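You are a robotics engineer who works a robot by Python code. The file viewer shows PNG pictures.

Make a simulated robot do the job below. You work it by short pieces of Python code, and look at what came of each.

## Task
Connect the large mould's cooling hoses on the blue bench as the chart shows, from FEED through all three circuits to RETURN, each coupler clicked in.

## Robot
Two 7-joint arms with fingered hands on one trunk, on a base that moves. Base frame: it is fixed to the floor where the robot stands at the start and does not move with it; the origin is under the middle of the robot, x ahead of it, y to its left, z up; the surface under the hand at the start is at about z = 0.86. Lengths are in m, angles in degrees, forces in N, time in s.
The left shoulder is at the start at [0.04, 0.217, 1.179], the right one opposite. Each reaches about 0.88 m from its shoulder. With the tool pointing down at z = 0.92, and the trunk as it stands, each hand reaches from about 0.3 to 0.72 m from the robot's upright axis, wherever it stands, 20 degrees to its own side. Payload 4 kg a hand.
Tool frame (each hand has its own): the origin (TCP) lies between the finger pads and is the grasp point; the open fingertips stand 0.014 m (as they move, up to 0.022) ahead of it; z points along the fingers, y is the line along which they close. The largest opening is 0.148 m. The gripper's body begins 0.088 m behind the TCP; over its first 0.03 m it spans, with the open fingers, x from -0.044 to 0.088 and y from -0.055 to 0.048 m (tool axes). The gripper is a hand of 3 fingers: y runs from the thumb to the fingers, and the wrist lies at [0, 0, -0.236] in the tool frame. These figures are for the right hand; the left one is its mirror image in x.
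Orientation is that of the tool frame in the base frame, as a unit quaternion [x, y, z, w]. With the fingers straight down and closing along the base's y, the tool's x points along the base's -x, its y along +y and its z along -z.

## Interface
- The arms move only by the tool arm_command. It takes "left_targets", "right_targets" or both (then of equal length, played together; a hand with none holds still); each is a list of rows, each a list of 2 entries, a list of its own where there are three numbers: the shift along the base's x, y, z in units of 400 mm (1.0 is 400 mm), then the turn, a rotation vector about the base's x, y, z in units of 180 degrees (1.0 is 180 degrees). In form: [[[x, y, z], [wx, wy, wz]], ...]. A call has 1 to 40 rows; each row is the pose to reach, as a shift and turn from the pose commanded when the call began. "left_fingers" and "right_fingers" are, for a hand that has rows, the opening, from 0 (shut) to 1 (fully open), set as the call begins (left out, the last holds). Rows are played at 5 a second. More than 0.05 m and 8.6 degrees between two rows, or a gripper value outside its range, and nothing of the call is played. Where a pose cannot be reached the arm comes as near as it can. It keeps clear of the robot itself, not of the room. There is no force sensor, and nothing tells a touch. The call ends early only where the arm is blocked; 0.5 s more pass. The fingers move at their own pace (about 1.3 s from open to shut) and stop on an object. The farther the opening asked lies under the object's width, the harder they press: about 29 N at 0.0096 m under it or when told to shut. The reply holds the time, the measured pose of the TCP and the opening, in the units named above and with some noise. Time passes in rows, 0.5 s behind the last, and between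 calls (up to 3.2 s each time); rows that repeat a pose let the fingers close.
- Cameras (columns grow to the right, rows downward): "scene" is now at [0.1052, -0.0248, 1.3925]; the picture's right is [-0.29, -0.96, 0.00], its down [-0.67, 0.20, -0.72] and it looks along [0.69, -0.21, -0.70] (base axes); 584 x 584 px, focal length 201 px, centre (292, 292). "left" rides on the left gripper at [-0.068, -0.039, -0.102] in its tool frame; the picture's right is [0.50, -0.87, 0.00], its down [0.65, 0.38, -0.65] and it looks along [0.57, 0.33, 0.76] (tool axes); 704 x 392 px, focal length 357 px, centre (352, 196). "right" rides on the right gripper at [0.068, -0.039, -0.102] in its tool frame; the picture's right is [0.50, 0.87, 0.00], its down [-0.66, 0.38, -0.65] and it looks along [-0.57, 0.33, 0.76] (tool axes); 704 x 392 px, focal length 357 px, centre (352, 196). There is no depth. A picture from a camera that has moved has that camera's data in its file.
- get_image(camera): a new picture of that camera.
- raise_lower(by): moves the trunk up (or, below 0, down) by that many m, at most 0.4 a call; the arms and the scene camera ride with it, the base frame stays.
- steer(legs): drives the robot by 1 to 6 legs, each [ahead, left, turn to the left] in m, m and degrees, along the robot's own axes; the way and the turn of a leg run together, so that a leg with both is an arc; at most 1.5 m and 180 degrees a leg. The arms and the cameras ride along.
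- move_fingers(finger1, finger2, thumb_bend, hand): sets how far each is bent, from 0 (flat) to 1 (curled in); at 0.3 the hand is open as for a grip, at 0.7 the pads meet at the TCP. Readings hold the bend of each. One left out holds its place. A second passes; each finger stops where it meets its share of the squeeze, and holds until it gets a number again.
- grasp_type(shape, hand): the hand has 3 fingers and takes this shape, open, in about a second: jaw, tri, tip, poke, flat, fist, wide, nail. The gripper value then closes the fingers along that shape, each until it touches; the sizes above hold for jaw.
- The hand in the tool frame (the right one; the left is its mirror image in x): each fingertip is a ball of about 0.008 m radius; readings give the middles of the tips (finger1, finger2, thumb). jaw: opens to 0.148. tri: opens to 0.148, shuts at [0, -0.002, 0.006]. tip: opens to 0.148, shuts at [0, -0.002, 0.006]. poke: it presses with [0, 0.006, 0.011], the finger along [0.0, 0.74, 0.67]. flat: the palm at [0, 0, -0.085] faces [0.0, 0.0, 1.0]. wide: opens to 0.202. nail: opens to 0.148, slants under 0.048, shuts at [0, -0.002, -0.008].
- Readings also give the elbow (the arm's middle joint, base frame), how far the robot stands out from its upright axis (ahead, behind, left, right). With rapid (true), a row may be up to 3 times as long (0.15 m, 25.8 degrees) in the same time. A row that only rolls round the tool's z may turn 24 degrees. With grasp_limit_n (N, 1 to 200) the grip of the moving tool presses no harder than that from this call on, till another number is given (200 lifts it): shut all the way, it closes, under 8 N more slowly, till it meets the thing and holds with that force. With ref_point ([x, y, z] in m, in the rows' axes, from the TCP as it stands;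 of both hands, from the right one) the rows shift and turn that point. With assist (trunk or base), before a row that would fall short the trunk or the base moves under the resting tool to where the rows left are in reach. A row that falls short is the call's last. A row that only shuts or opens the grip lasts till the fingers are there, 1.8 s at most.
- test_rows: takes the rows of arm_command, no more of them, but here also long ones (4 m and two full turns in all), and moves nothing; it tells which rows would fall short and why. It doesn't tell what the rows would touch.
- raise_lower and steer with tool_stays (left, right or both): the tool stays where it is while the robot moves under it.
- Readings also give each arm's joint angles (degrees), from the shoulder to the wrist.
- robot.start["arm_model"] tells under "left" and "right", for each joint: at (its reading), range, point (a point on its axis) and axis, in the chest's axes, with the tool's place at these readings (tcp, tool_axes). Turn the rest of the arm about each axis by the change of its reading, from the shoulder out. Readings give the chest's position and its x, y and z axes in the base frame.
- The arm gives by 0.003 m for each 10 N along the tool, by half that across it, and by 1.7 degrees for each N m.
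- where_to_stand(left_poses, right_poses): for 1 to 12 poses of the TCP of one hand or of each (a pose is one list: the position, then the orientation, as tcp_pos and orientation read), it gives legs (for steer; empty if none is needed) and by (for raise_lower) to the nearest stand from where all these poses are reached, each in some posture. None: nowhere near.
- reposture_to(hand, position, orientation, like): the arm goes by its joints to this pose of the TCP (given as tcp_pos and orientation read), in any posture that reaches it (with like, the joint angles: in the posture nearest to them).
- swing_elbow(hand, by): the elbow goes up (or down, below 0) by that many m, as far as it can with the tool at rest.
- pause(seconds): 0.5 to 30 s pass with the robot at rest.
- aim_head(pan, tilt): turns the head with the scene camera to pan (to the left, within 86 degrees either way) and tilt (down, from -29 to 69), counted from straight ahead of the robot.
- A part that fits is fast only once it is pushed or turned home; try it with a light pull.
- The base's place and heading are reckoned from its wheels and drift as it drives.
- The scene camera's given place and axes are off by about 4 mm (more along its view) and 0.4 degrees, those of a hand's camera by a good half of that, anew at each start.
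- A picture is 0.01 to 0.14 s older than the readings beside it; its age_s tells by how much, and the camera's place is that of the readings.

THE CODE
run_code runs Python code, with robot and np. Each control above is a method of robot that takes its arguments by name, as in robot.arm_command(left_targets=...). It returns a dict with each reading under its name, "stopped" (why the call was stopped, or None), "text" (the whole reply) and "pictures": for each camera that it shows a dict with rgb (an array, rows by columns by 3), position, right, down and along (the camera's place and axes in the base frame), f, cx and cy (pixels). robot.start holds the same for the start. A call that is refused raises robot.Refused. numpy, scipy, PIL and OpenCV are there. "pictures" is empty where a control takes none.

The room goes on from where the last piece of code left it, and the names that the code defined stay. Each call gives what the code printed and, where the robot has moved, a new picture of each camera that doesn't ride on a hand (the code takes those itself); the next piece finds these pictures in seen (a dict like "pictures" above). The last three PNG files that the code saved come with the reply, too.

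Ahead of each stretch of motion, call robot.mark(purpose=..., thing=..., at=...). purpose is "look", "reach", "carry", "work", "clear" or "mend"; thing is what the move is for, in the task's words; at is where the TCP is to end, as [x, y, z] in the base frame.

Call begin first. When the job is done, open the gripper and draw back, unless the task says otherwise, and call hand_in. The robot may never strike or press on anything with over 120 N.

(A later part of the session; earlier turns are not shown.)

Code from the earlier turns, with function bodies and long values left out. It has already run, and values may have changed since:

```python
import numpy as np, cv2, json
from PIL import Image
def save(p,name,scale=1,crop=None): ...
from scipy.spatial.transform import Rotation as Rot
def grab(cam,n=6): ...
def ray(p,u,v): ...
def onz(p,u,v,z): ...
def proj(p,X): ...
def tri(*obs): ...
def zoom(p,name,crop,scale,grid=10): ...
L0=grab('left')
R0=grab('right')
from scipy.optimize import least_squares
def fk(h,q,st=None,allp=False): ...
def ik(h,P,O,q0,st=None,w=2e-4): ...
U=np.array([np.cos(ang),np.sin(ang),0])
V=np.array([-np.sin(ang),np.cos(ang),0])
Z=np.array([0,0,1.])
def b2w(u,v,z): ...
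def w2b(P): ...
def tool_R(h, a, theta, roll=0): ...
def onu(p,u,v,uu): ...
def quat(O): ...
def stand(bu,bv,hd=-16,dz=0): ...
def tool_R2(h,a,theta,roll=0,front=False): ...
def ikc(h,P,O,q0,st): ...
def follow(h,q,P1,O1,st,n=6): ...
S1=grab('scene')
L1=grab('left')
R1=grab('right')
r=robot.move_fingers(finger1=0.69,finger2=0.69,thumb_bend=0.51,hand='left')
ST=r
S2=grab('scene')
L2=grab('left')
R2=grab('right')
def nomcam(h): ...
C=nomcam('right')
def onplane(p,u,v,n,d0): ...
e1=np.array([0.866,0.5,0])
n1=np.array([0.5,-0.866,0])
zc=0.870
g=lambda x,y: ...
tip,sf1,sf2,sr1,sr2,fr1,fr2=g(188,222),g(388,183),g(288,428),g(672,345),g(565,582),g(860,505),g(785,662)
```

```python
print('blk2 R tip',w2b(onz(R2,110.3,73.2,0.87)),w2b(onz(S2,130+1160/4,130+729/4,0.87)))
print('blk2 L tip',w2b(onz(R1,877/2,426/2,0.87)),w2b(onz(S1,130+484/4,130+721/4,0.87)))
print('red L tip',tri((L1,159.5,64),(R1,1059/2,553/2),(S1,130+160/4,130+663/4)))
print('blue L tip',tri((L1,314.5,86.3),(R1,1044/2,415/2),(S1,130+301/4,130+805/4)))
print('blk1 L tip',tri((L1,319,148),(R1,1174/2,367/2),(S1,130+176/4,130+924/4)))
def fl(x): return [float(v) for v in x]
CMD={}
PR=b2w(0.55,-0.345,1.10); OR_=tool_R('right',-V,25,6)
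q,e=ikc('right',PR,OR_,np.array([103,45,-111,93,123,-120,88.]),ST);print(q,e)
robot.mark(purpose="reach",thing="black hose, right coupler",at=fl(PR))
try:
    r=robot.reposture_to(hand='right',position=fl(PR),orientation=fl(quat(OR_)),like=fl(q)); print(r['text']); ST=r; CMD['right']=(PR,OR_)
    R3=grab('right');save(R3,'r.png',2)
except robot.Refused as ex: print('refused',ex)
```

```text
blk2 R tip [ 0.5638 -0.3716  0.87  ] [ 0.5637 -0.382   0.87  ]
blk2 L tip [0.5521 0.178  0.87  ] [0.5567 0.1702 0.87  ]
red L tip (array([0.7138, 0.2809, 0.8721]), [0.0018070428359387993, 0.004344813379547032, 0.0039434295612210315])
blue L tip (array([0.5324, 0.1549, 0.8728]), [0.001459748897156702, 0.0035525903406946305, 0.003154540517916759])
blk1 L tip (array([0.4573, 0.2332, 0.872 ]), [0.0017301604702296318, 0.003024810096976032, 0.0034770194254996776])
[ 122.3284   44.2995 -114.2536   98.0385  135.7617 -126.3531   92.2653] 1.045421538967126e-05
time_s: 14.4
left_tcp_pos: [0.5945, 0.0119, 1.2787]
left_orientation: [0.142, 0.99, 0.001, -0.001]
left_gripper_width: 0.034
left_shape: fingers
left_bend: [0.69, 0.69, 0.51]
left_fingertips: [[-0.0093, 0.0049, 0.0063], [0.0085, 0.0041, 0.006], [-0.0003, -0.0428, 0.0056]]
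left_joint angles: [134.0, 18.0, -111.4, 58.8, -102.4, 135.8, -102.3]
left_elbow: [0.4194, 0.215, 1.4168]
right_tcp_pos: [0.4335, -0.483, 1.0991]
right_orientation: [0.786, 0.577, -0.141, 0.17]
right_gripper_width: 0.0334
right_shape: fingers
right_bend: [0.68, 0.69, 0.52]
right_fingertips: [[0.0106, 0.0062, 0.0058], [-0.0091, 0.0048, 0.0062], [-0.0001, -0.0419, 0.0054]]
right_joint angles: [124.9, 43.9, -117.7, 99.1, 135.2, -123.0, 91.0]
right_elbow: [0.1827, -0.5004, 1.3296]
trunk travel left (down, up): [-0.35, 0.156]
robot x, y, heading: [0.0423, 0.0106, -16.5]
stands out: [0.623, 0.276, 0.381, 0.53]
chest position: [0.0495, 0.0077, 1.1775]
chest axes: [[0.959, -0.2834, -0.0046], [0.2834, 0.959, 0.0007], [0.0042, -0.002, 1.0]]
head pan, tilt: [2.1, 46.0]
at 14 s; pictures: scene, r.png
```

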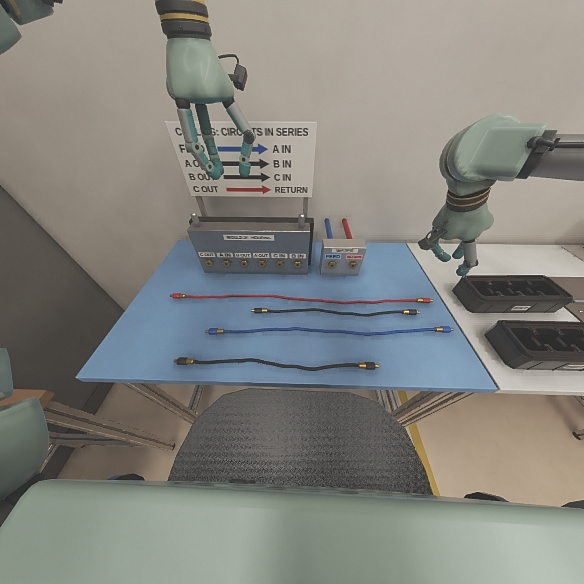

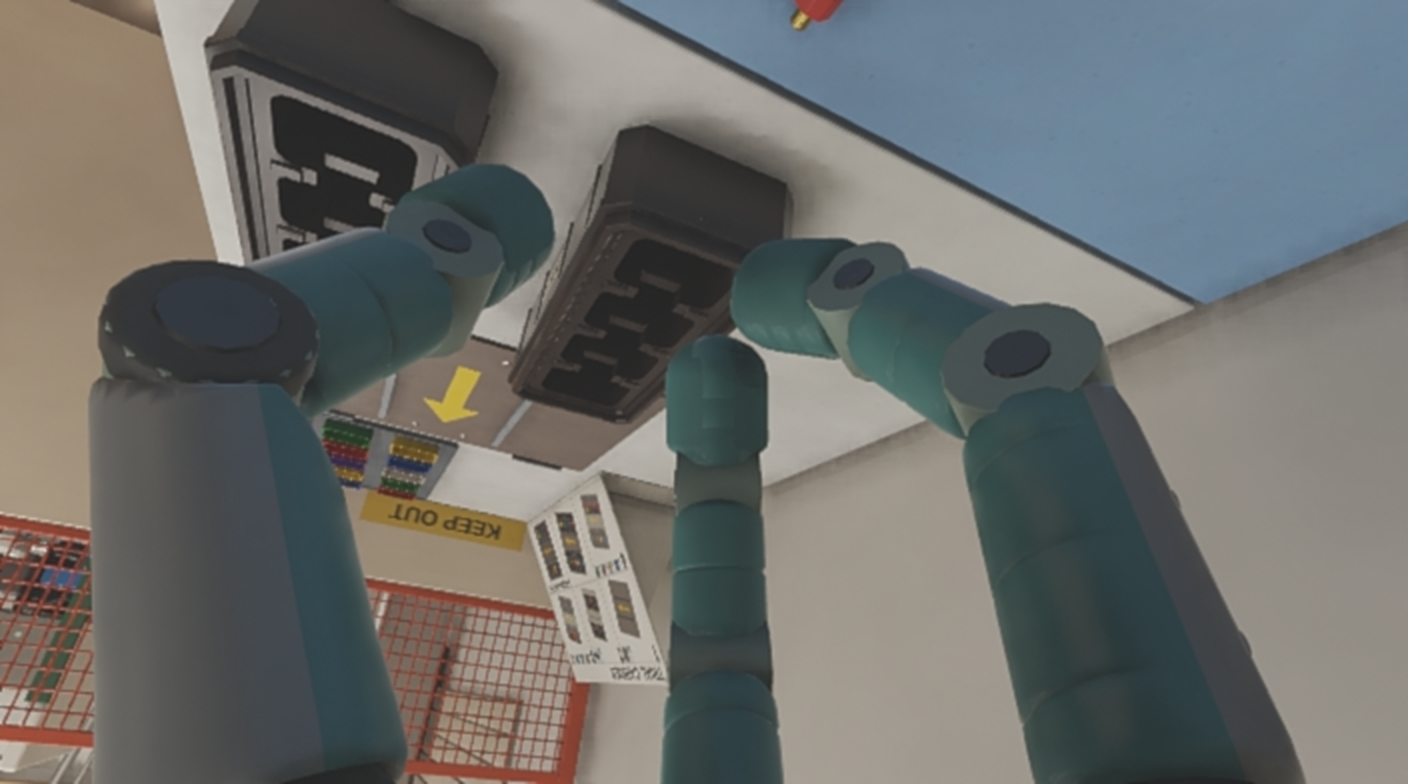

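```python
PL=b2w(0.53,0.125,1.10); OL=tool_R('left',V,25,6)
q,e=ikc('left',PL,OL,np.array([115,15,-113,90,138,-120,105.]),ST);print(q,e)
robot.mark(purpose="reach",thing="black hose, left coupler",at=fl(PL))
r=robot.move_fingers(finger1=0.679,hand='left'); print(r['left_fingertips'])
try:
    r=robot.reposture_to(hand='left',position=fl(PL),orientation=fl(quat(OL)),like=fl(q)); print(r['text']); ST=r; CMD['left']=(PL,OL)
    L3=grab('left');save(L3,'l.png',2)
except robot.Refused as ex: print('refused',ex)
print(PL,quat(OL),PR,quat(OR_))
```

```text
[ 123.7417   10.2747 -113.9818   91.97    150.6704 -118.8844  112.9623] 1.5718987536012655e-05
[[-0.0112, 0.0068, 0.0068], [0.0085, 0.0041, 0.006], [-0.0003, -0.0428, 0.0056]]
time_s: 23.8
left_tcp_pos: [0.543, -0.0256, 1.1]
left_orientation: [0.772, 0.596, 0.203, -0.089]
left_gripper_width: 0.0365
left_shape: fingers
left_bend: [0.67, 0.69, 0.51]
left_fingertips: [[-0.0112, 0.0068, 0.0068], [0.0085, 0.0041, 0.006], [-0.0003, -0.0428, 0.0056]]
left_joint angles: [126.1, 9.6, -116.6, 93.0, 150.7, -115.3, 110.7]
left_elbow: [0.4451, 0.1539, 1.3833]
right_tcp_pos: [0.4333, -0.4836, 1.0998]
right_orientation: [0.786, 0.577, -0.141, 0.17]
right_gripper_width: 0.0334
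right_shape: fingers
right_bend: [0.68, 0.69, 0.52]
right_fingertips: [[0.0106, 0.0062, 0.0058], [-0.0091, 0.0048, 0.0062], [-0.0001, -0.0419, 0.0054]]
right_joint angles: [125.1, 43.9, -117.8, 99.1, 135.5, -123.1, 91.1]
right_elbow: [0.1827, -0.5004, 1.3296]
trunk travel left (down, up): [-0.35, 0.156]
robot x, y, heading: [0.0423, 0.0106, -16.5]
stands out: [0.554, 0.276, 0.318, 0.531]
chest position: [0.0477, 0.0076, 1.1766]
chest axes: [[0.959, -0.2834, -0.0046], [0.2834, 0.959, 0.0012], [0.0041, -0.0024, 1.0]]
head pan, tilt: [2.1, 46.0]
[ 0.5439 -0.0259  1.1   ] [ 0.7718  0.5958  0.2034 -0.0893] [ 0.4336 -0.4832  1.1   ] [ 0.7855  0.5777 -0.1419  0.1709]
at 24 s; pictures: scene, l.png
```

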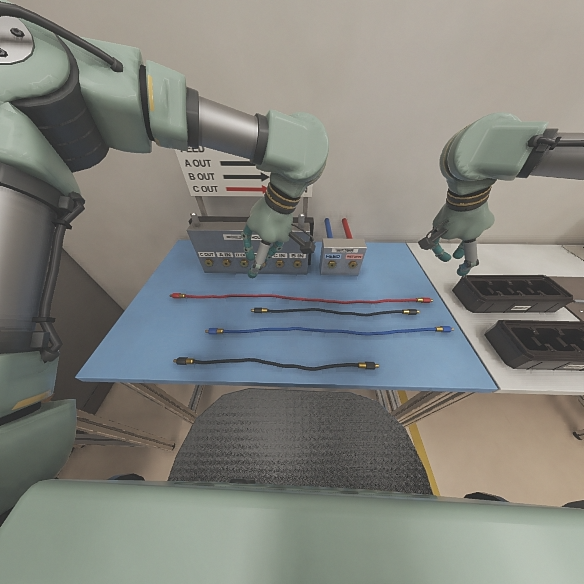

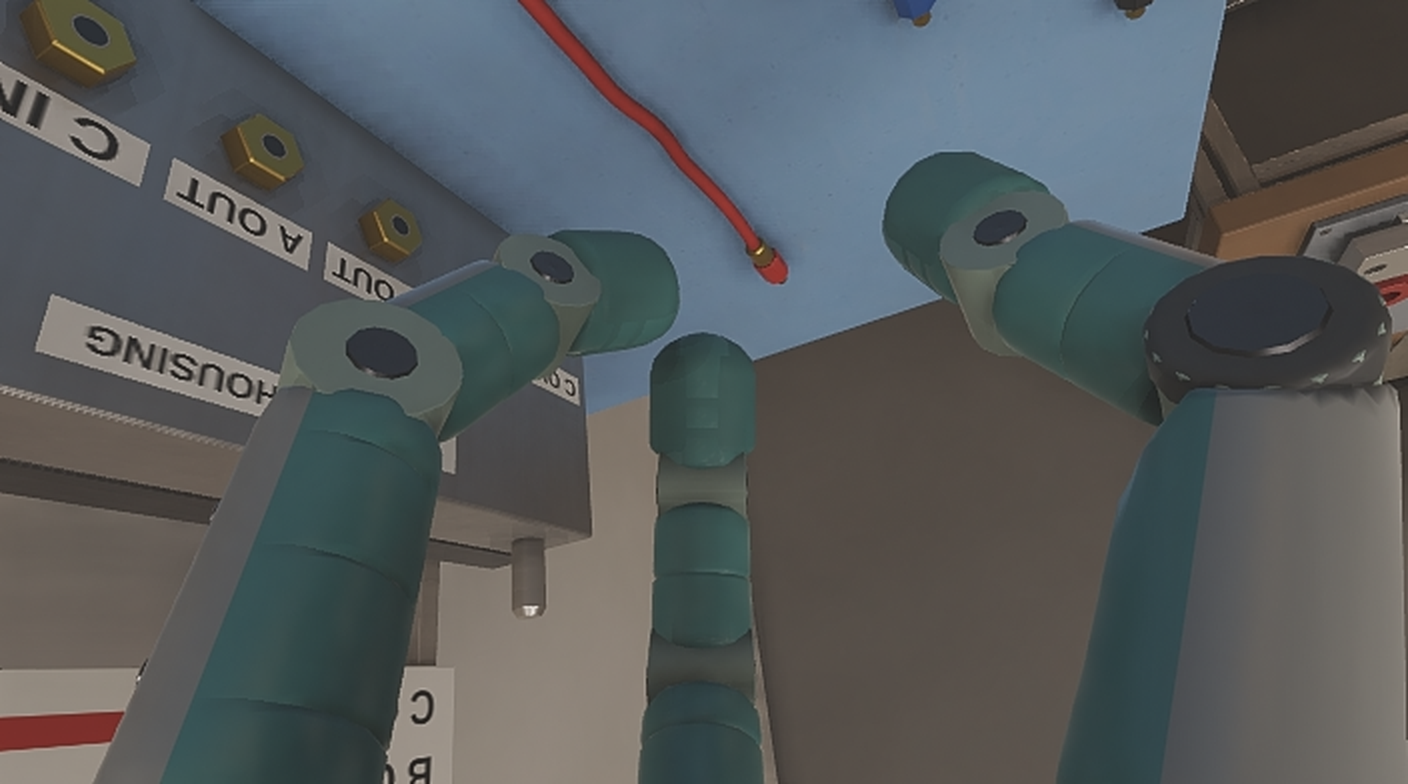

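```python
from scipy.interpolate import CubicSpline, PchipInterpolator
HS={'left':1,'right':-1}
TIPS={'left':np.array([[-0.0113,0.0065,0.006],[0.0083,0.0048,0.006],[0,-0.0428,0.006]]),
      'right':np.array([[0.0106,0.0061,0.006],[-0.0087,0.005,0.006],[0,-0.0412,0.006]])}
DIM=dict(nose=0.012,rn=0.004,L=0.024,R=0.010,Lf=0.018,rf=0.007)
def hexdist(l,h,R):
    P=np.array([[R*np.cos(k*np.pi/3),R*np.sin(k*np.pi/3)] for k in range(7)]);x=np.array([l,h]);best=9
    for A,B in zip(P[:-1],P[1:]):
        t=np.clip((x-A)@(B-A)/((B-A)@(B-A)),0,1);best=min(best,np.linalg.norm(x-A-t*(B-A)))
    return best
def grasp_pose(h,Cf,a,theta=25,roll=6,a1=-0.031,h1=-0.0004,verbose=False):
    a=np.array(a,float);a/=np.linalg.norm(a);up=Z-a*(a@Z);up/=np.linalg.norm(up);lt=HS[h]*np.cross(up,a)
    B=np.stack([a,lt,up]);T=TIPS[h]
    def mk(psi):
        O=tool_R(h,a,theta,roll)@Rot.from_euler('z',psi).as_matrix()
        l1=-np.sqrt((DIM['rf']+0.008)**2-h1**2)
        P=Cf+B.T@np.array([a1,l1,h1])-O@T[0]
        return P,O,(P+T@O.T-Cf)@B.T
    s=least_squares(lambda x:[hexdist(*mk(x[0])[2][1][1:],DIM['R'])-0.008],[0.0],x_scale=0.1,ftol=1e-14,gtol=1e-16)
    P,O,t=mk(s.x[0])
    if verbose:
        d=B@O[:,1]; k=(t[2,1]-0.018)/-d[1]
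        print(h,'psi',np.degrees(s.x[0]).round(1),'tips a,l,h mm',(t*1000).round(1).tolist(),'thumb shut',((t[2]+k*d)*1000).round(1))
    return P,O
def path(h,wps):
    # wps: list of (P,O) after the commanded pose; smooth curve, returns f(s)
    P0,O0=CMD[h];Ps=np.array([P0]+[w[0] for w in wps]);Os=[O0]+[w[1] for w in wps]
    rv=np.array([Rot.from_matrix(o@O0.T).as_rotvec() for o in Os])
    d=np.maximum(np.linalg.norm(np.diff(Ps,axis=0),axis=1),0.33*np.linalg.norm(np.diff(rv,axis=0),axis=1))+1e-6
    t=np.r_[0,np.cumsum(d)]/d.sum()
    return PchipInterpolator(t,np.c_[Ps-P0,rv])
def rows_for(W,step=0.04,astep=7.5,nmin=1,ease=True,n=None):
    fs={h:path(h,w) for h,w in W.items()}
    for N in ([n] if n else range(nmin,41)):
        x=np.arange(N+1)/N
        s=(0.5*(x*x*(3-2*x))+0.5*x) if ease else x
        out={h:f(s) for h,f in fs.items()};ok=True
        for Y in out.values():
            R=Rot.from_rotvec(Y[:,3:])
            if np.linalg.norm(np.diff(Y[:,:3],axis=0),axis=1).max()>step or np.degrees((R[1:]*R[:-1].inv()).magnitude()).max()>astep: ok=False
        if ok: break
    return {h+'_targets':[[fl(y[:3]/0.4),fl(y[3:]/np.pi)] for y in Y[1:]] for h,Y in out.items()}
def meas(r,h): return np.array(r[h+'_tcp_pos']),Rot.from_quat(r[h+'_orientation']).as_matrix()
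def report(r,hs=('left','right')):
    for h in hs:
        P,O=meas(r,h)
        print(h,'uvz',w2b(P),'err mm',(w2b(P-CMD[h][0])*1000).round(1),'rot',np.degrees(w2b(Rot.from_matrix(O@CMD[h][1].T).as_rotvec())).round(2),'q',np.round(r[h+'_joint angles']).astype(int).tolist())
    print('t',r['time_s'],'stopped',r['stopped'],'chest z',r['chest position'][2])
def go(W,test=False,hold=0,extra={},**k):
    global ST
    rows=rows_for(W,**k)
    for key in rows: rows[key]+= [rows[key][-1]]*hold
    if test:
        print(len(list(rows.values())[0]),'rows:',robot.test_rows(**rows)['text']);return
    r=robot.arm_command(**rows,**extra);ST=r
    for h,w in W.items(): CMD[h]=(np.array(w[-1][0]),np.array(w[-1][1]))
    print(len(list(rows.values())[0]),'rows');report(r,W.keys())
    head=r['text'].split('time_s')[0].strip()
    if head: print(head)
    return r
VIEWS={}
def snap(h,name,n=4):
    p=grab(h,n);p['cam']=h;p['st']={k:v for k,v in ST.items() if k!='pictures'}
    if h in CMD: p['cmd']=CMD[h]
    VIEWS[name]=p;return p
for nm,p,c in (('S1',S1,'scene'),('L1',L1,'left'),('R1',R1,'right'),('R2',R2,'right'),('L2',L2,'left'),('S2',S2,'scene'),('L3',L3,'left'),('R3',R3,'right')): p['cam']=c;VIEWS[nm]=p
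L3['cmd']=CMD['left'];R3['cmd']=CMD['right']
gl=grasp_pose('left',b2w(0.554,0.163,0.871),V,verbose=True)
gr=grasp_pose('right',b2w(0.564,-0.364,0.871),-V,verbose=True)
W={'left':[(gl[0]+0.05*Z-0.012*V+0.004*U,gl[1])],'right':[(gr[0]+0.05*Z+0.012*V+0.004*U,gr[1])]}
go(W,test=True)
```

```text
scipy/optimize/_lsq/least_squares.py:905: UserWarning: Setting `gtol` below the machine epsilon (2.22e-16) effectively disables the corresponding termination condition.
  ftol, xtol, gtol = check_tolerance(ftol, xtol, gtol, method)
left psi 6.5 tips a,l,h mm [[-31.0, -15.0, -0.4], [-13.2, -14.7, 7.9], [-15.7, 33.2, 1.7]] thumb shut [-17.3  18.    2.5]
right psi -5.1 tips a,l,h mm [[-31.0, -15.0, -0.4], [-13.5, -14.7, 7.8], [-17.7, 31.6, 1.0]] thumb shut [-18.7  18.    1.9]
6 rows: every row is in reach
left fingertips at the last pose, as now bent (base frame): [[0.584, -0.043, 0.92], [0.589, -0.025, 0.929], [0.542, -0.015, 0.923]]
right fingertips at the last pose, as now bent (base frame): [[0.472, -0.47, 0.921], [0.467, -0.486, 0.929], [0.423, -0.469, 0.922]]
at 24 s; pictures: scene
```

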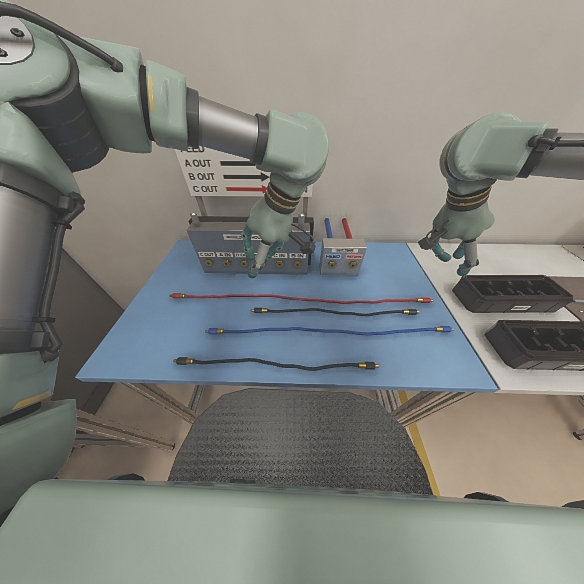

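```python
import warnings;warnings.filterwarnings('ignore')
gl=grasp_pose('left',b2w(0.554,0.163,0.871),V,roll=9,a1=-0.032,verbose=True)
gr=grasp_pose('right',b2w(0.564,-0.364,0.871),-V,roll=9,a1=-0.0315,verbose=True)
W={'left':[(gl[0]+0.05*Z-0.015*V+0.004*U,gl[1])],'right':[(gr[0]+0.05*Z+0.015*V+0.004*U,gr[1])]}
robot.mark(purpose="reach",thing="black hose, both couplers",at=fl(W['right'][-1][0]))
r=go(W)
L4=snap('left','L4');R4=snap('right','R4');save(L4,'l.png',2);save(R4,'r.png',2)
```

```text
left psi 7.8 tips a,l,h mm [[-32.0, -15.0, -0.4], [-14.2, -14.6, 8.0], [-15.8, 32.9, -0.4]] thumb shut [-17.7  18.    1.1]
right psi -6.3 tips a,l,h mm [[-31.5, -15.0, -0.4], [-14.0, -14.7, 7.8], [-17.3, 31.3, -1.0]] thumb shut [-18.6  18.    0.5]
6 rows
left uvz [0.5661 0.1242 0.9285] err mm [-0.4 -0.2 -1.7] rot [ 0.07 -0.22 -0.15] q [104, 9, -117, 92, 124, -107, 108]
right uvz [ 0.5763 -0.3279  0.9304] err mm [-0.3 -2.7  0.5] rot [ 0.25  0.21 -0.15] q [101, 43, -113, 100, 109, -108, 88]
t 26.3 stopped None chest z 1.1806
at 26 s; pictures: scene, l.png, r.png
```

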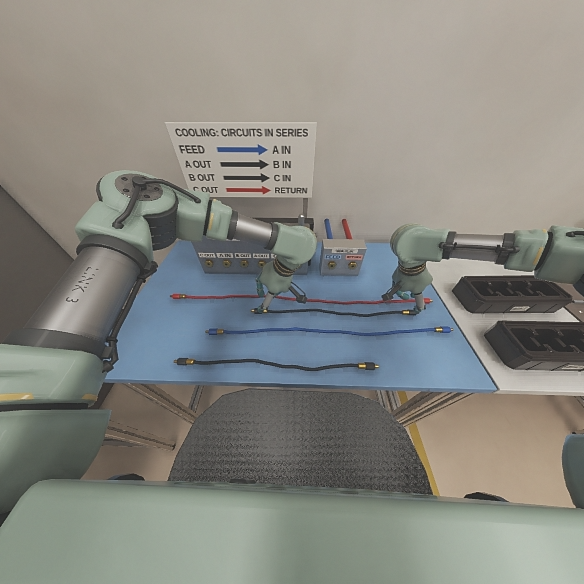

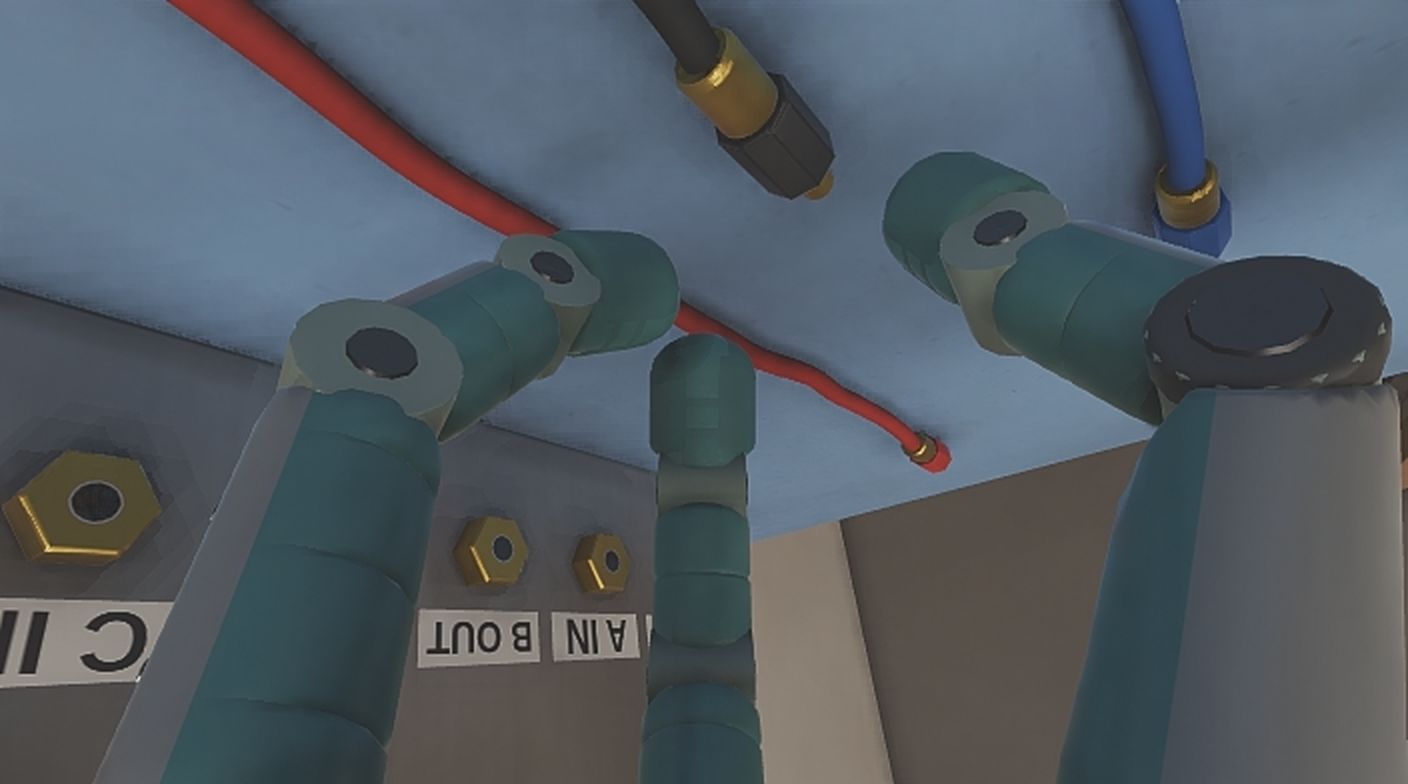

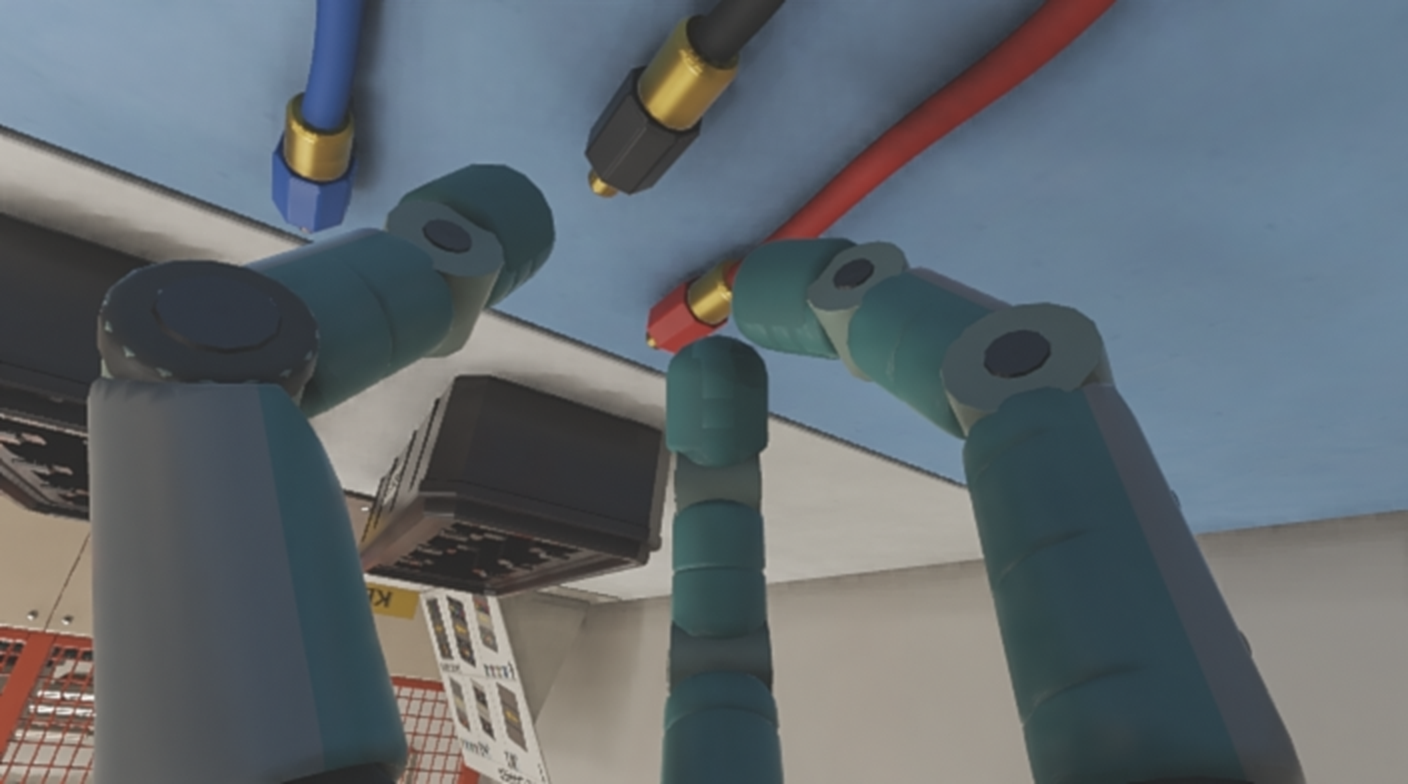

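```python
def gam(p,g=0.7):
    q=dict(p);q['rgb']=255*(np.clip(p['rgb'],0,255)/255)**g;return q
zoom(gam(L4),'a.png',(310,0,430,110),9,10)
zoom(gam(R4),'b.png',(280,0,400,110),9,10)
zoom(gam(L4),'c.png',(0,215,100,295),11,10)
```

```text
at 26 s; pictures: a.png, b.png, c.png
```

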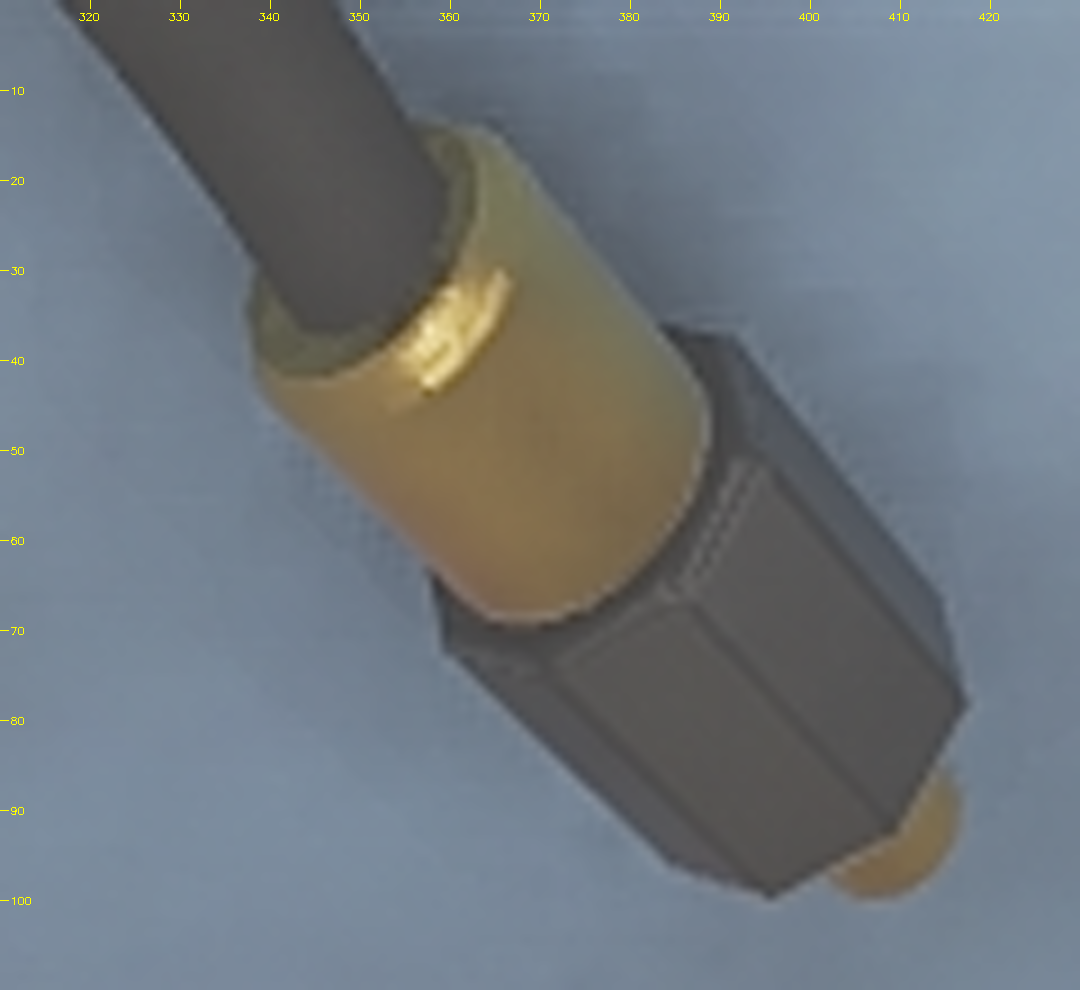

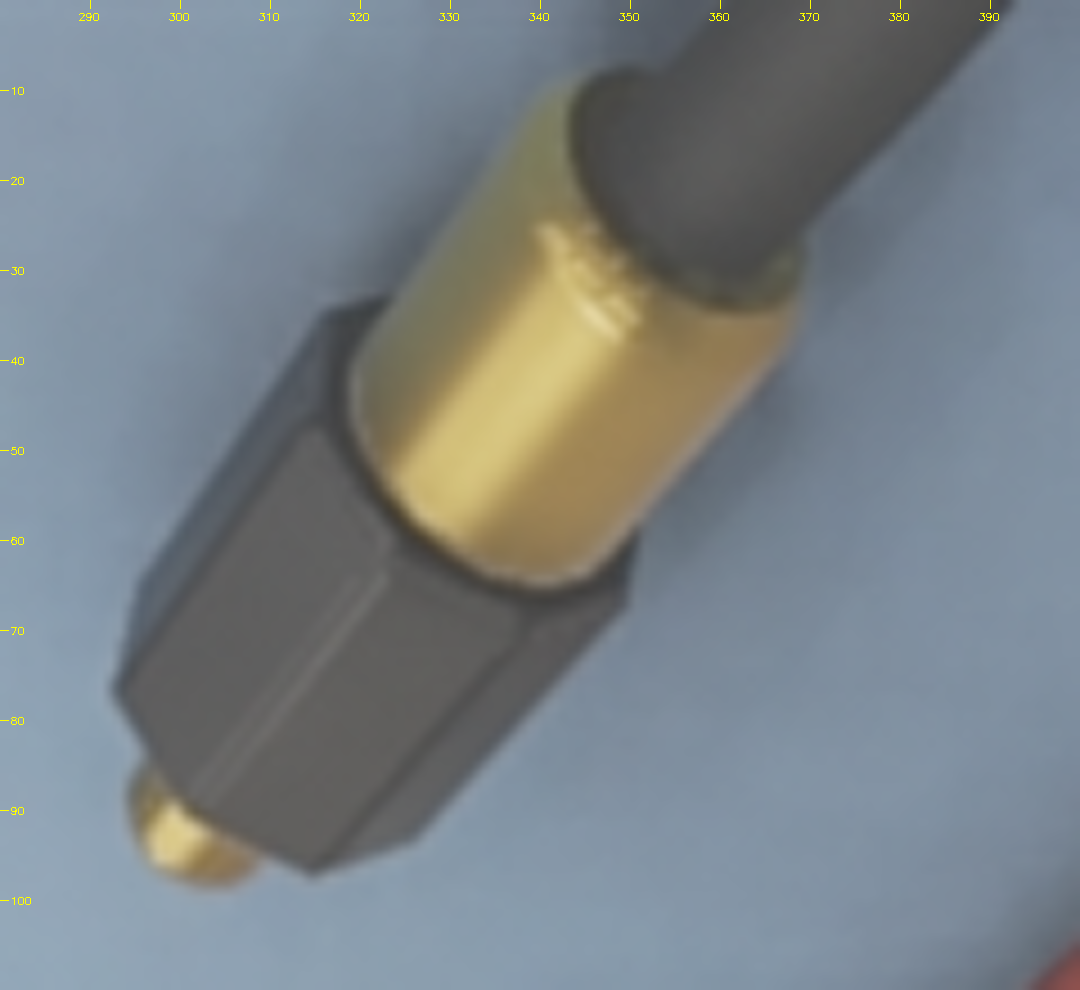

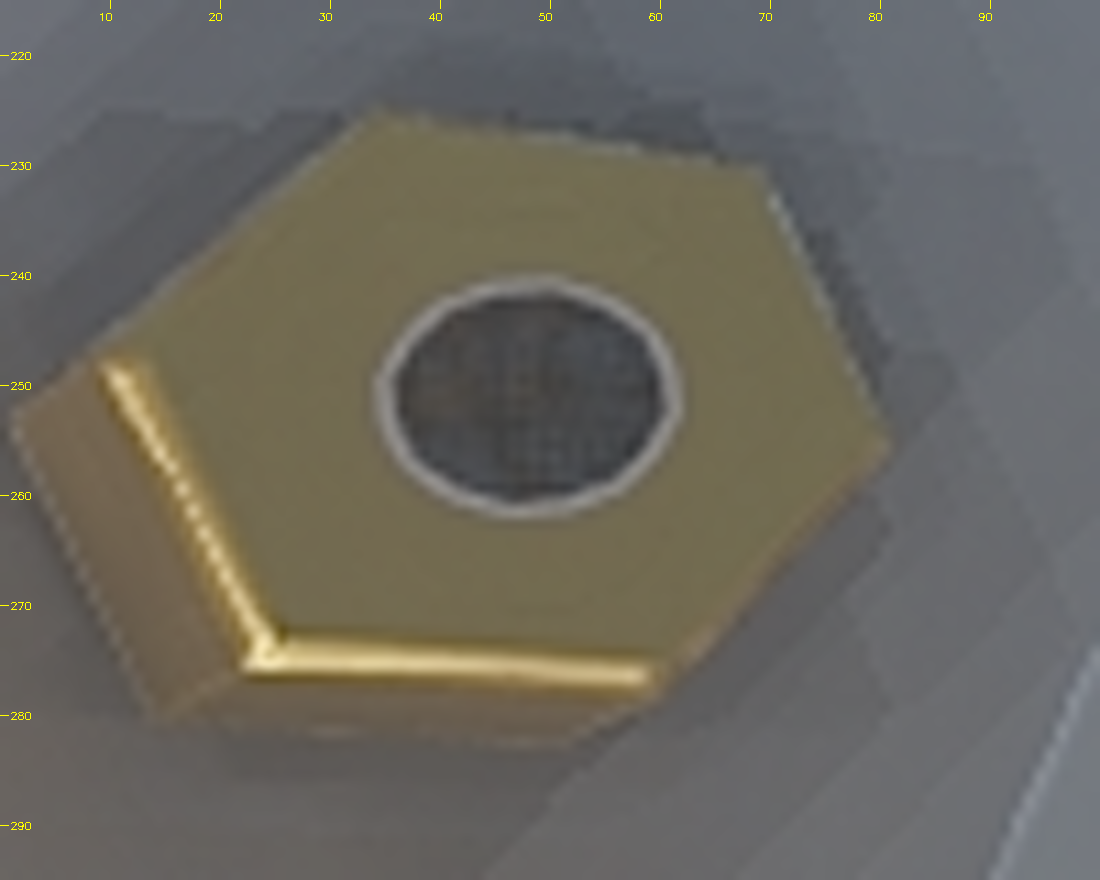

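```python
def camM(p): return np.stack([p['right'],p['down'],p['along']],1)
def ortho(M):
    u,_,vt=np.linalg.svd(M);return u@vt
for nm in ('L1','L2','R1','R2','S1','S2'): print(nm,VIEWS[nm]['position'],VIEWS[nm]['along'],VIEWS[nm]['right'])
for nm in ('L3','L4','R3','R4'):
    p=VIEWS[nm];P,O=p['cmd'];print(nm,O.T@(p['position']-P),(O.T@camM(p)).T.round(4).tolist())
for nm,p,h in (('L0',L0,'left'),('R0',R0,'right')):
    P,O=meas(robot.start,h);print(nm,O.T@(p['position']-P),(O.T@camM(p)).T.round(4).tolist())
for nm,h in (('L4','left'),('R4','right')):
    p=VIEWS[nm];P,O=meas(ST,h);print(nm,'meas',O.T@(p['position']-P),(O.T@camM(p)).T.round(4).tolist())
```

```text
L1 [ 0.6492 -0.0469  1.3802] [-0.4528  0.4762 -0.7538] [-0.7248 -0.6889  0.0002]
L2 [ 0.6497 -0.0437  1.3791] [-0.4503  0.475  -0.7561] [-0.7254 -0.6883 -0.0004]
R1 [ 0.1803 -0.2398  1.3433] [ 0.6342  0.1532 -0.7578] [-0.2326  0.9726  0.0018]
R2 [ 0.1788 -0.2402  1.3438] [ 0.6356  0.1536 -0.7566] [-0.2334  0.9724  0.0013]
S1 [ 0.1466 -0.0177  1.3896] [ 0.6703 -0.1716 -0.722 ] [-0.2486 -0.9686 -0.0005]
S2 [ 0.1466 -0.0176  1.3896] [ 0.6703 -0.1715 -0.722 ] [-0.2484 -0.9687 -0.0005]
L3 [-0.0688 -0.0401 -0.1018] [[0.501, -0.8654, -0.0011], [0.6542, 0.3795, -0.6541], [0.5665, 0.3271, 0.7564]]
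L4 [-0.0681 -0.0413 -0.1012] [[0.5006, -0.8656, 0.0008], [0.653, 0.3769, -0.6569], [0.5684, 0.3294, 0.7539]]
R3 [ 0.0666 -0.037  -0.1011] [[0.4975, 0.8674, -0.0032], [-0.6588, 0.3754, -0.6519], [-0.5643, 0.3265, 0.7582]]
R4 [ 0.0649 -0.0391 -0.1009] [[0.5001, 0.866, -0.0005], [-0.6575, 0.3794, -0.6509], [-0.5636, 0.3259, 0.759]]
L0 [-0.0685 -0.0389 -0.1025] [[0.4989, -0.8666, 0.0017], [0.6553, 0.3759, -0.6552], [0.5672, 0.328, 0.7555]]
R0 [ 0.0676 -0.0401 -0.1016] [[0.4999, 0.8661, -0.0029], [-0.6566, 0.3768, -0.6534], [-0.5648, 0.3285, 0.757]]
L4 meas [-0.067  -0.0403 -0.103 ] [[0.4998, -0.8661, -0.0023], [0.6543, 0.3793, -0.6543], [0.5676, 0.3255, 0.7562]]
R4 meas [ 0.068  -0.0392 -0.1011] [[0.5013, 0.8653, -0.0019], [-0.6541, 0.3776, -0.6554], [-0.5664, 0.3298, 0.7552]]
at 26 s; pictures: none, as the robot has not moved
```

```python
from scipy.ndimage import map_coordinates, gaussian_filter
from scipy.spatial import ConvexHull
DIM=dict(nose=0.012,rn=0.004,cn=0.001,L=0.024,R=0.0100,c=0.0008,Lf=0.018,rf=0.007,cf=0.0008)
def cpts(kind,i,phi,D):
    # ring i of a part at angle phi -> coupler frame (a,l,h)
    rings={'s':[(0,D['R']-D['c']),(-D['c'],D['R']),(-D['L']+D['c'],D['R']),(-D['L'],D['R']-D['c'])],
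           'f':[(-D['L'],D['rf']),(-D['L']-D['Lf']+D['cf'],D['rf']),(-D['L']-D['Lf'],D['rf']-D['cf'])],
           'n':[(0,D['rn']),(D['nose']-D['cn'],D['rn']),(D['nose'],D['rn']-D['cn'])]}[kind]
    rg=np.array(rings)[i]
    return np.stack([rg[...,0],rg[...,1]*np.cos(phi),rg[...,1]*np.sin(phi)],-1)
def finger_mask(h,tips,cam=None,rad=0.0115):
    cam=cam or EXT[h]; m=np.zeros((392,704),np.uint8)
    for t in np.array(tips):
        r=np.hypot(t[0],t[1]);e=np.array([t[0],t[1],0])/r
        pip=(np.interp(r,[0.012,0.041,0.082],[0.045,0.0605,0.067]),np.interp(r,[0.012,0.041,0.082],[-0.0405,-0.044,-0.049]))
        dip=(np.interp(r,[0.012,0.041,0.082],[0.0307,0.0457+0.004,0.0775]),np.interp(r,[0.012,0.041,0.082],[-0.0125,-0.0152,-0.0193]))
        J=[t,e*dip[0]+Z*dip[1],e*pip[0]+Z*pip[1],e*0.038-Z*0.085]
        for A,B in zip(J[:-1],J[1:]):
            for s in np.linspace(0,1,12):
                X=A+(B-A)*s;z=(X-cam['position'])@cam['along']
                if z>0.02: cv2.circle(m,tuple(int(v) for v in proj(cam,X)),int(cam['f']*rad/z),1,-1)
    return m
EXT={h:nomcam(h) for h in HS}
def teal(p):
    im=p['rgb'];r,g,b=im[...,0],im[...,1],im[...,2]
    return cv2.dilate(cv2.morphologyEx(((g>1.25*r+2)&(g>0.86*b)).astype(np.uint8),cv2.MORPH_OPEN,np.ones((3,3))),np.ones((5,5)))
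def inside(H,q,m):
    return (q@H.equations[:,:2].T+H.equations[:,2]).max(1)<m
def coupler_samples(cam,C,Rm,D,sp=1.5):
    out=[];H={};V_={}
    for k,nr,ph in (('s',4,np.radians(22.5+45*np.arange(8))),('f',3,np.radians(7.5*np.arange(48))),('n',3,np.radians(7.5*np.arange(48)))):
        I,Ph=np.meshgrid(np.arange(nr),ph,indexing='ij');I=I.ravel();Ph=Ph.ravel()
        q=proj(cam,C+cpts(k,I,Ph,D)@Rm.T);H[k]=ConvexHull(q);V_[k]=(I,Ph,q)
    def add(k,i0,p0,i1,p1,q0,q1,tag):
        L=np.linalg.norm(q1-q0)
        if L<1e-6: return
        n=np.array([q1[1]-q0[1],q0[0]-q1[0]])/L;m=max(1,int(L/sp))
        for t in (np.arange(m)+0.5)/m:
            if k=='s' and min(t,1-t)*L<1.0: continue
            out.append((k,i0,p0,i1,p1,t,n[0],n[1],*(q0+(q1-q0)*t),tag))
    oc=Rm.T@(cam['position']-C)
    for k in 'sfn':
        I,Ph,q=V_[k];vs=H[k].vertices
        for a,b in zip(vs,np.roll(vs,-1)):
            if k=='f' and max(I[a],I[b])>0 and min(I[a],I[b])>0: continue
            add(k,I[a],Ph[a],I[b],Ph[b],q[a],q[b],k+('j' if k=='f' and I[a]==0 and I[b]==0 else 'o'))
    I,Ph,q=V_['f'];az=np.arctan2(oc[2],oc[1])
    if oc[0]<-D['L']-D['Lf']:
        for j in range(48):
            a=96+j;b=96+(j+1)%48
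            if np.cos(Ph[a]-az)>0.3: add('f',2,Ph[a],2,Ph[b],q[a],q[b],'fr')
    S=np.array(out,dtype=object);q=S[:,8:10].astype(float);k=S[:,0];keep=np.ones(len(S),bool)
    keep&=~((k=='s')&inside(H['f'],q,1.5));keep&=~((k=='n')&inside(H['s'],q,1.5))
    return S[keep]
def samp_pts(S,D):
    X=np.zeros((len(S),3))
    for k in 'sfn':
        m=S[:,0]==k
        if m.any():
            s=S[m];t=s[:,5].astype(float)[:,None]
            X[m]=cpts(k,s[:,1].astype(int),s[:,2].astype(float),D)*(1-t)+cpts(k,s[:,3].astype(int),s[:,4].astype(float),D)*t
    return X
def edge_search(p,q,n,rng,thr=3.0):
    if 'sm' not in p:
        im=p['rgb'].astype(float);y=im.mean(2)
        p['sm']=[gaussian_filter(c,0.6) for c in (y,1.2*(im[...,0]-im[...,2]),0.8*(im[...,1]-0.5*(im[...,0]+im[...,2])))]
    ts=np.arange(-rng-0.5,rng+0.51,0.125);tg=np.stack([-n[:,1],n[:,0]],1);G=0
    prof=[]
    for c in p['sm']:
        v=0
        for w in (-0.8,0,0.8):
            P=q[:,None]+n[:,None]*ts[None,:,None]+w*tg[:,None]
            v=v+map_coordinates(c,[P[...,1]-0.5,P[...,0]-0.5],order=1,mode='nearest')/3
        G=G+(v[:,8:]-v[:,:-8])**2
    G=np.sqrt(G);tt=ts[4:-4];j=(G*np.exp(-0.5*(tt/(rng*1.0))**2)).argmax(1);off=np.zeros(len(q));ok=np.zeros(len(q),bool)
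    for i in range(len(q)):
        g=G[i];k=j[i]
        while 0<k<len(g)-1 and max(g[k-1],g[k+1])>g[k]: k+=1 if g[k+1]>g[k-1] else -1
        if k in (0,len(g)-1) or g[k]<thr: continue
        w=np.clip(g-0.6*g[k],0,None)*(np.abs(tt-tt[k])<1.3);off[i]=(w@tt)/w.sum();ok[i]=True
    return q+n*off[:,None],ok
def occl(p):
    if 'occ' not in p:
        h=p['cam'];tips=p['st'][h+'_fingertips'] if 'st' in p else None
        p['occ']=teal(p)
        if tips is not None: p['occ']=p['occ']|finger_mask(h,tips,rad=0.007)
    return p['occ']
def visible(p,q):
    Hh,Ww=p['rgb'].shape[:2];ok=(q[:,0]>3)&(q[:,0]<Ww-3)&(q[:,1]>3)&(q[:,1]<Hh-3)
    qi=np.clip(q.astype(int),0,[Ww-1,Hh-1]);return ok&(occl(p)[qi[:,1],qi[:,0]]==0)
def match_coupler(p,cam,C,Rm,D,rng):
    S=coupler_samples(cam,C,Rm,D);q=S[:,8:10].astype(float);v=visible(p,q);S=S[v];q=q[v];n=S[:,6:8].astype(float)
    if len(S)==0: return S,q,n
    e,ok=edge_search(p,q,n,rng);return S[ok],e[ok],n[ok]
def frame(a,roll=0):
    a=np.array(a,float);a/=np.linalg.norm(a);up=Z-a*(a@Z);up/=np.linalg.norm(up)
    return np.stack([a,np.cross(up,a),up],1)@Rot.from_euler('x',roll,degrees=True).as_matrix()
def fit_coupler(p,cam,C,Rm,D=None,rngs=(8,5,3,2,1.5,1.5),sig=(0.02,20),free=()):
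    D=dict(D or DIM);C0=C.copy();R0_=Rm.copy();x=np.zeros(6+len(free));D0=dict(D)
    def un(x):
        d=dict(D0)
        for i,k in enumerate(free): d[k]=D0[k]+x[6+i]*1e-3
        return C0+R0_@x[:3]*1e-3,R0_@Rot.from_rotvec(np.radians(x[3:6])).as_matrix(),d
    sg=np.r_[np.ones(3)*np.array(sig[0])*1e3,np.ones(3)*np.array(sig[1]),np.ones(len(free))*1.0]
    for rng in rngs:
        S,e,n=match_coupler(p,cam,*un(x),rng)
        def f(x):
            c,R,d=un(x);return np.r_[((proj(cam,c+samp_pts(S,d)@R.T)-e)*n).sum(1)/0.3,x/sg*2]
        s=least_squares(f,x,loss='soft_l1' if rng>2 else 'cauchy',f_scale=1.5,diff_step=None);x=s.x
    res=s.fun[:len(S)]*0.3
    try: sd=np.sqrt(np.diag(np.linalg.inv(s.jac.T@s.jac)))*2
    except: sd=None
    return (*un(x),dict(n=len(S),rms=float(np.sqrt(np.mean(res**2))),med=float(np.median(np.abs(res))),sd=sd,e=e,S=S,res=res))
def overlay(p,cam,objs,name,scale=8,pad=14,pts=None,extra=None):
    qs=[coupler_samples(cam,C,Rm,D,sp=1.0)[:,8:10].astype(float) for C,Rm,D in objs]
    if extra is not None: qs.append(extra)
    q=np.concatenate(qs);x0,y0=np.maximum(q.min(0).astype(int)-pad,0);x1,y1=np.minimum(q.max(0).astype(int)+pad,p['rgb'].shape[1::-1])
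    im=cv2.resize(gam(p)['rgb'][y0:y1,x0:x1].astype(np.uint8),None,fx=scale,fy=scale,interpolation=cv2.INTER_CUBIC)
    for u,v in q: cv2.circle(im,(int((u-x0)*scale),int((v-y0)*scale)),1,(0,255,0),-1)
    if pts is not None:
        for u,v in pts: cv2.circle(im,(int((u-x0)*scale),int((v-y0)*scale)),1,(255,0,255),-1)
    if name: Image.fromarray(im).save(name)
    return im
def side(ims,name):
    Hh=max(i.shape[0] for i in ims);Image.fromarray(np.concatenate([np.pad(i,((0,Hh-i.shape[0]),(0,6),(0,0))) for i in ims],1)).save(name)
def init_from_px(cam,px_front,px_rear,z):
    # top of the sleeve's front edge, and middle of the ferrule's rear face
    A=onz(cam,*px_front,z+0.009);B=onz(cam,*px_rear,z);A[2]=z;return A,frame(A-B)
ims=[]
for p,a,b in ((L4,(403,96),(350,27)),(R4,(307,93),(356,20))):
    C,Rm=init_from_px(p,a,b,0.871);C,Rm,D,I=fit_coupler(p,p,C,Rm,free=('R','rf','Lf','nose','c','cf'))
    print(w2b(C),w2b(Rm[:,0]),w2b(Rm[:,2]),{k:round(v*1000,2) for k,v in D.items()},I['n'],I['rms'],I['sd'])
    ims.append(overlay(p,p,[(C,Rm,D)],None,7,pts=I['e']));p['fit']=(C,Rm)
side(ims,'a.png')
```

```text
[0.5511 0.1601 0.8722] [-0.0204  0.9997  0.0096] [-0.004  -0.0097  0.9999] {'nose': np.float64(11.07), 'rn': 4.0, 'cn': 1.0, 'L': 24.0, 'R': np.float64(9.74), 'c': np.float64(0.92), 'Lf': np.float64(17.63), 'rf': np.float64(7.26), 'cf': np.float64(1.27)} 189 0.15941052790442145 [3.8112 1.3543 3.3531 1.7958 1.3236 0.5432 0.3036 0.2558 0.4236 0.5033 0.2817 0.2622]
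[ 0.565  -0.3611  0.8702] [ 0.01   -0.9998  0.0169] [0.0154 0.017  0.9997] {'nose': np.float64(10.82), 'rn': 4.0, 'cn': 1.0, 'L': 24.0, 'R': np.float64(9.74), 'c': np.float64(0.87), 'Lf': np.float64(17.56), 'rf': np.float64(7.31), 'cf': np.float64(1.31)} 186 0.2215881106160738 [3.9593 1.2884 3.5683 1.8914 1.4837 0.5581 0.3153 0.2686 0.5335 0.5679 0.3148 0.3723]
at 26 s; pictures: a.png
```

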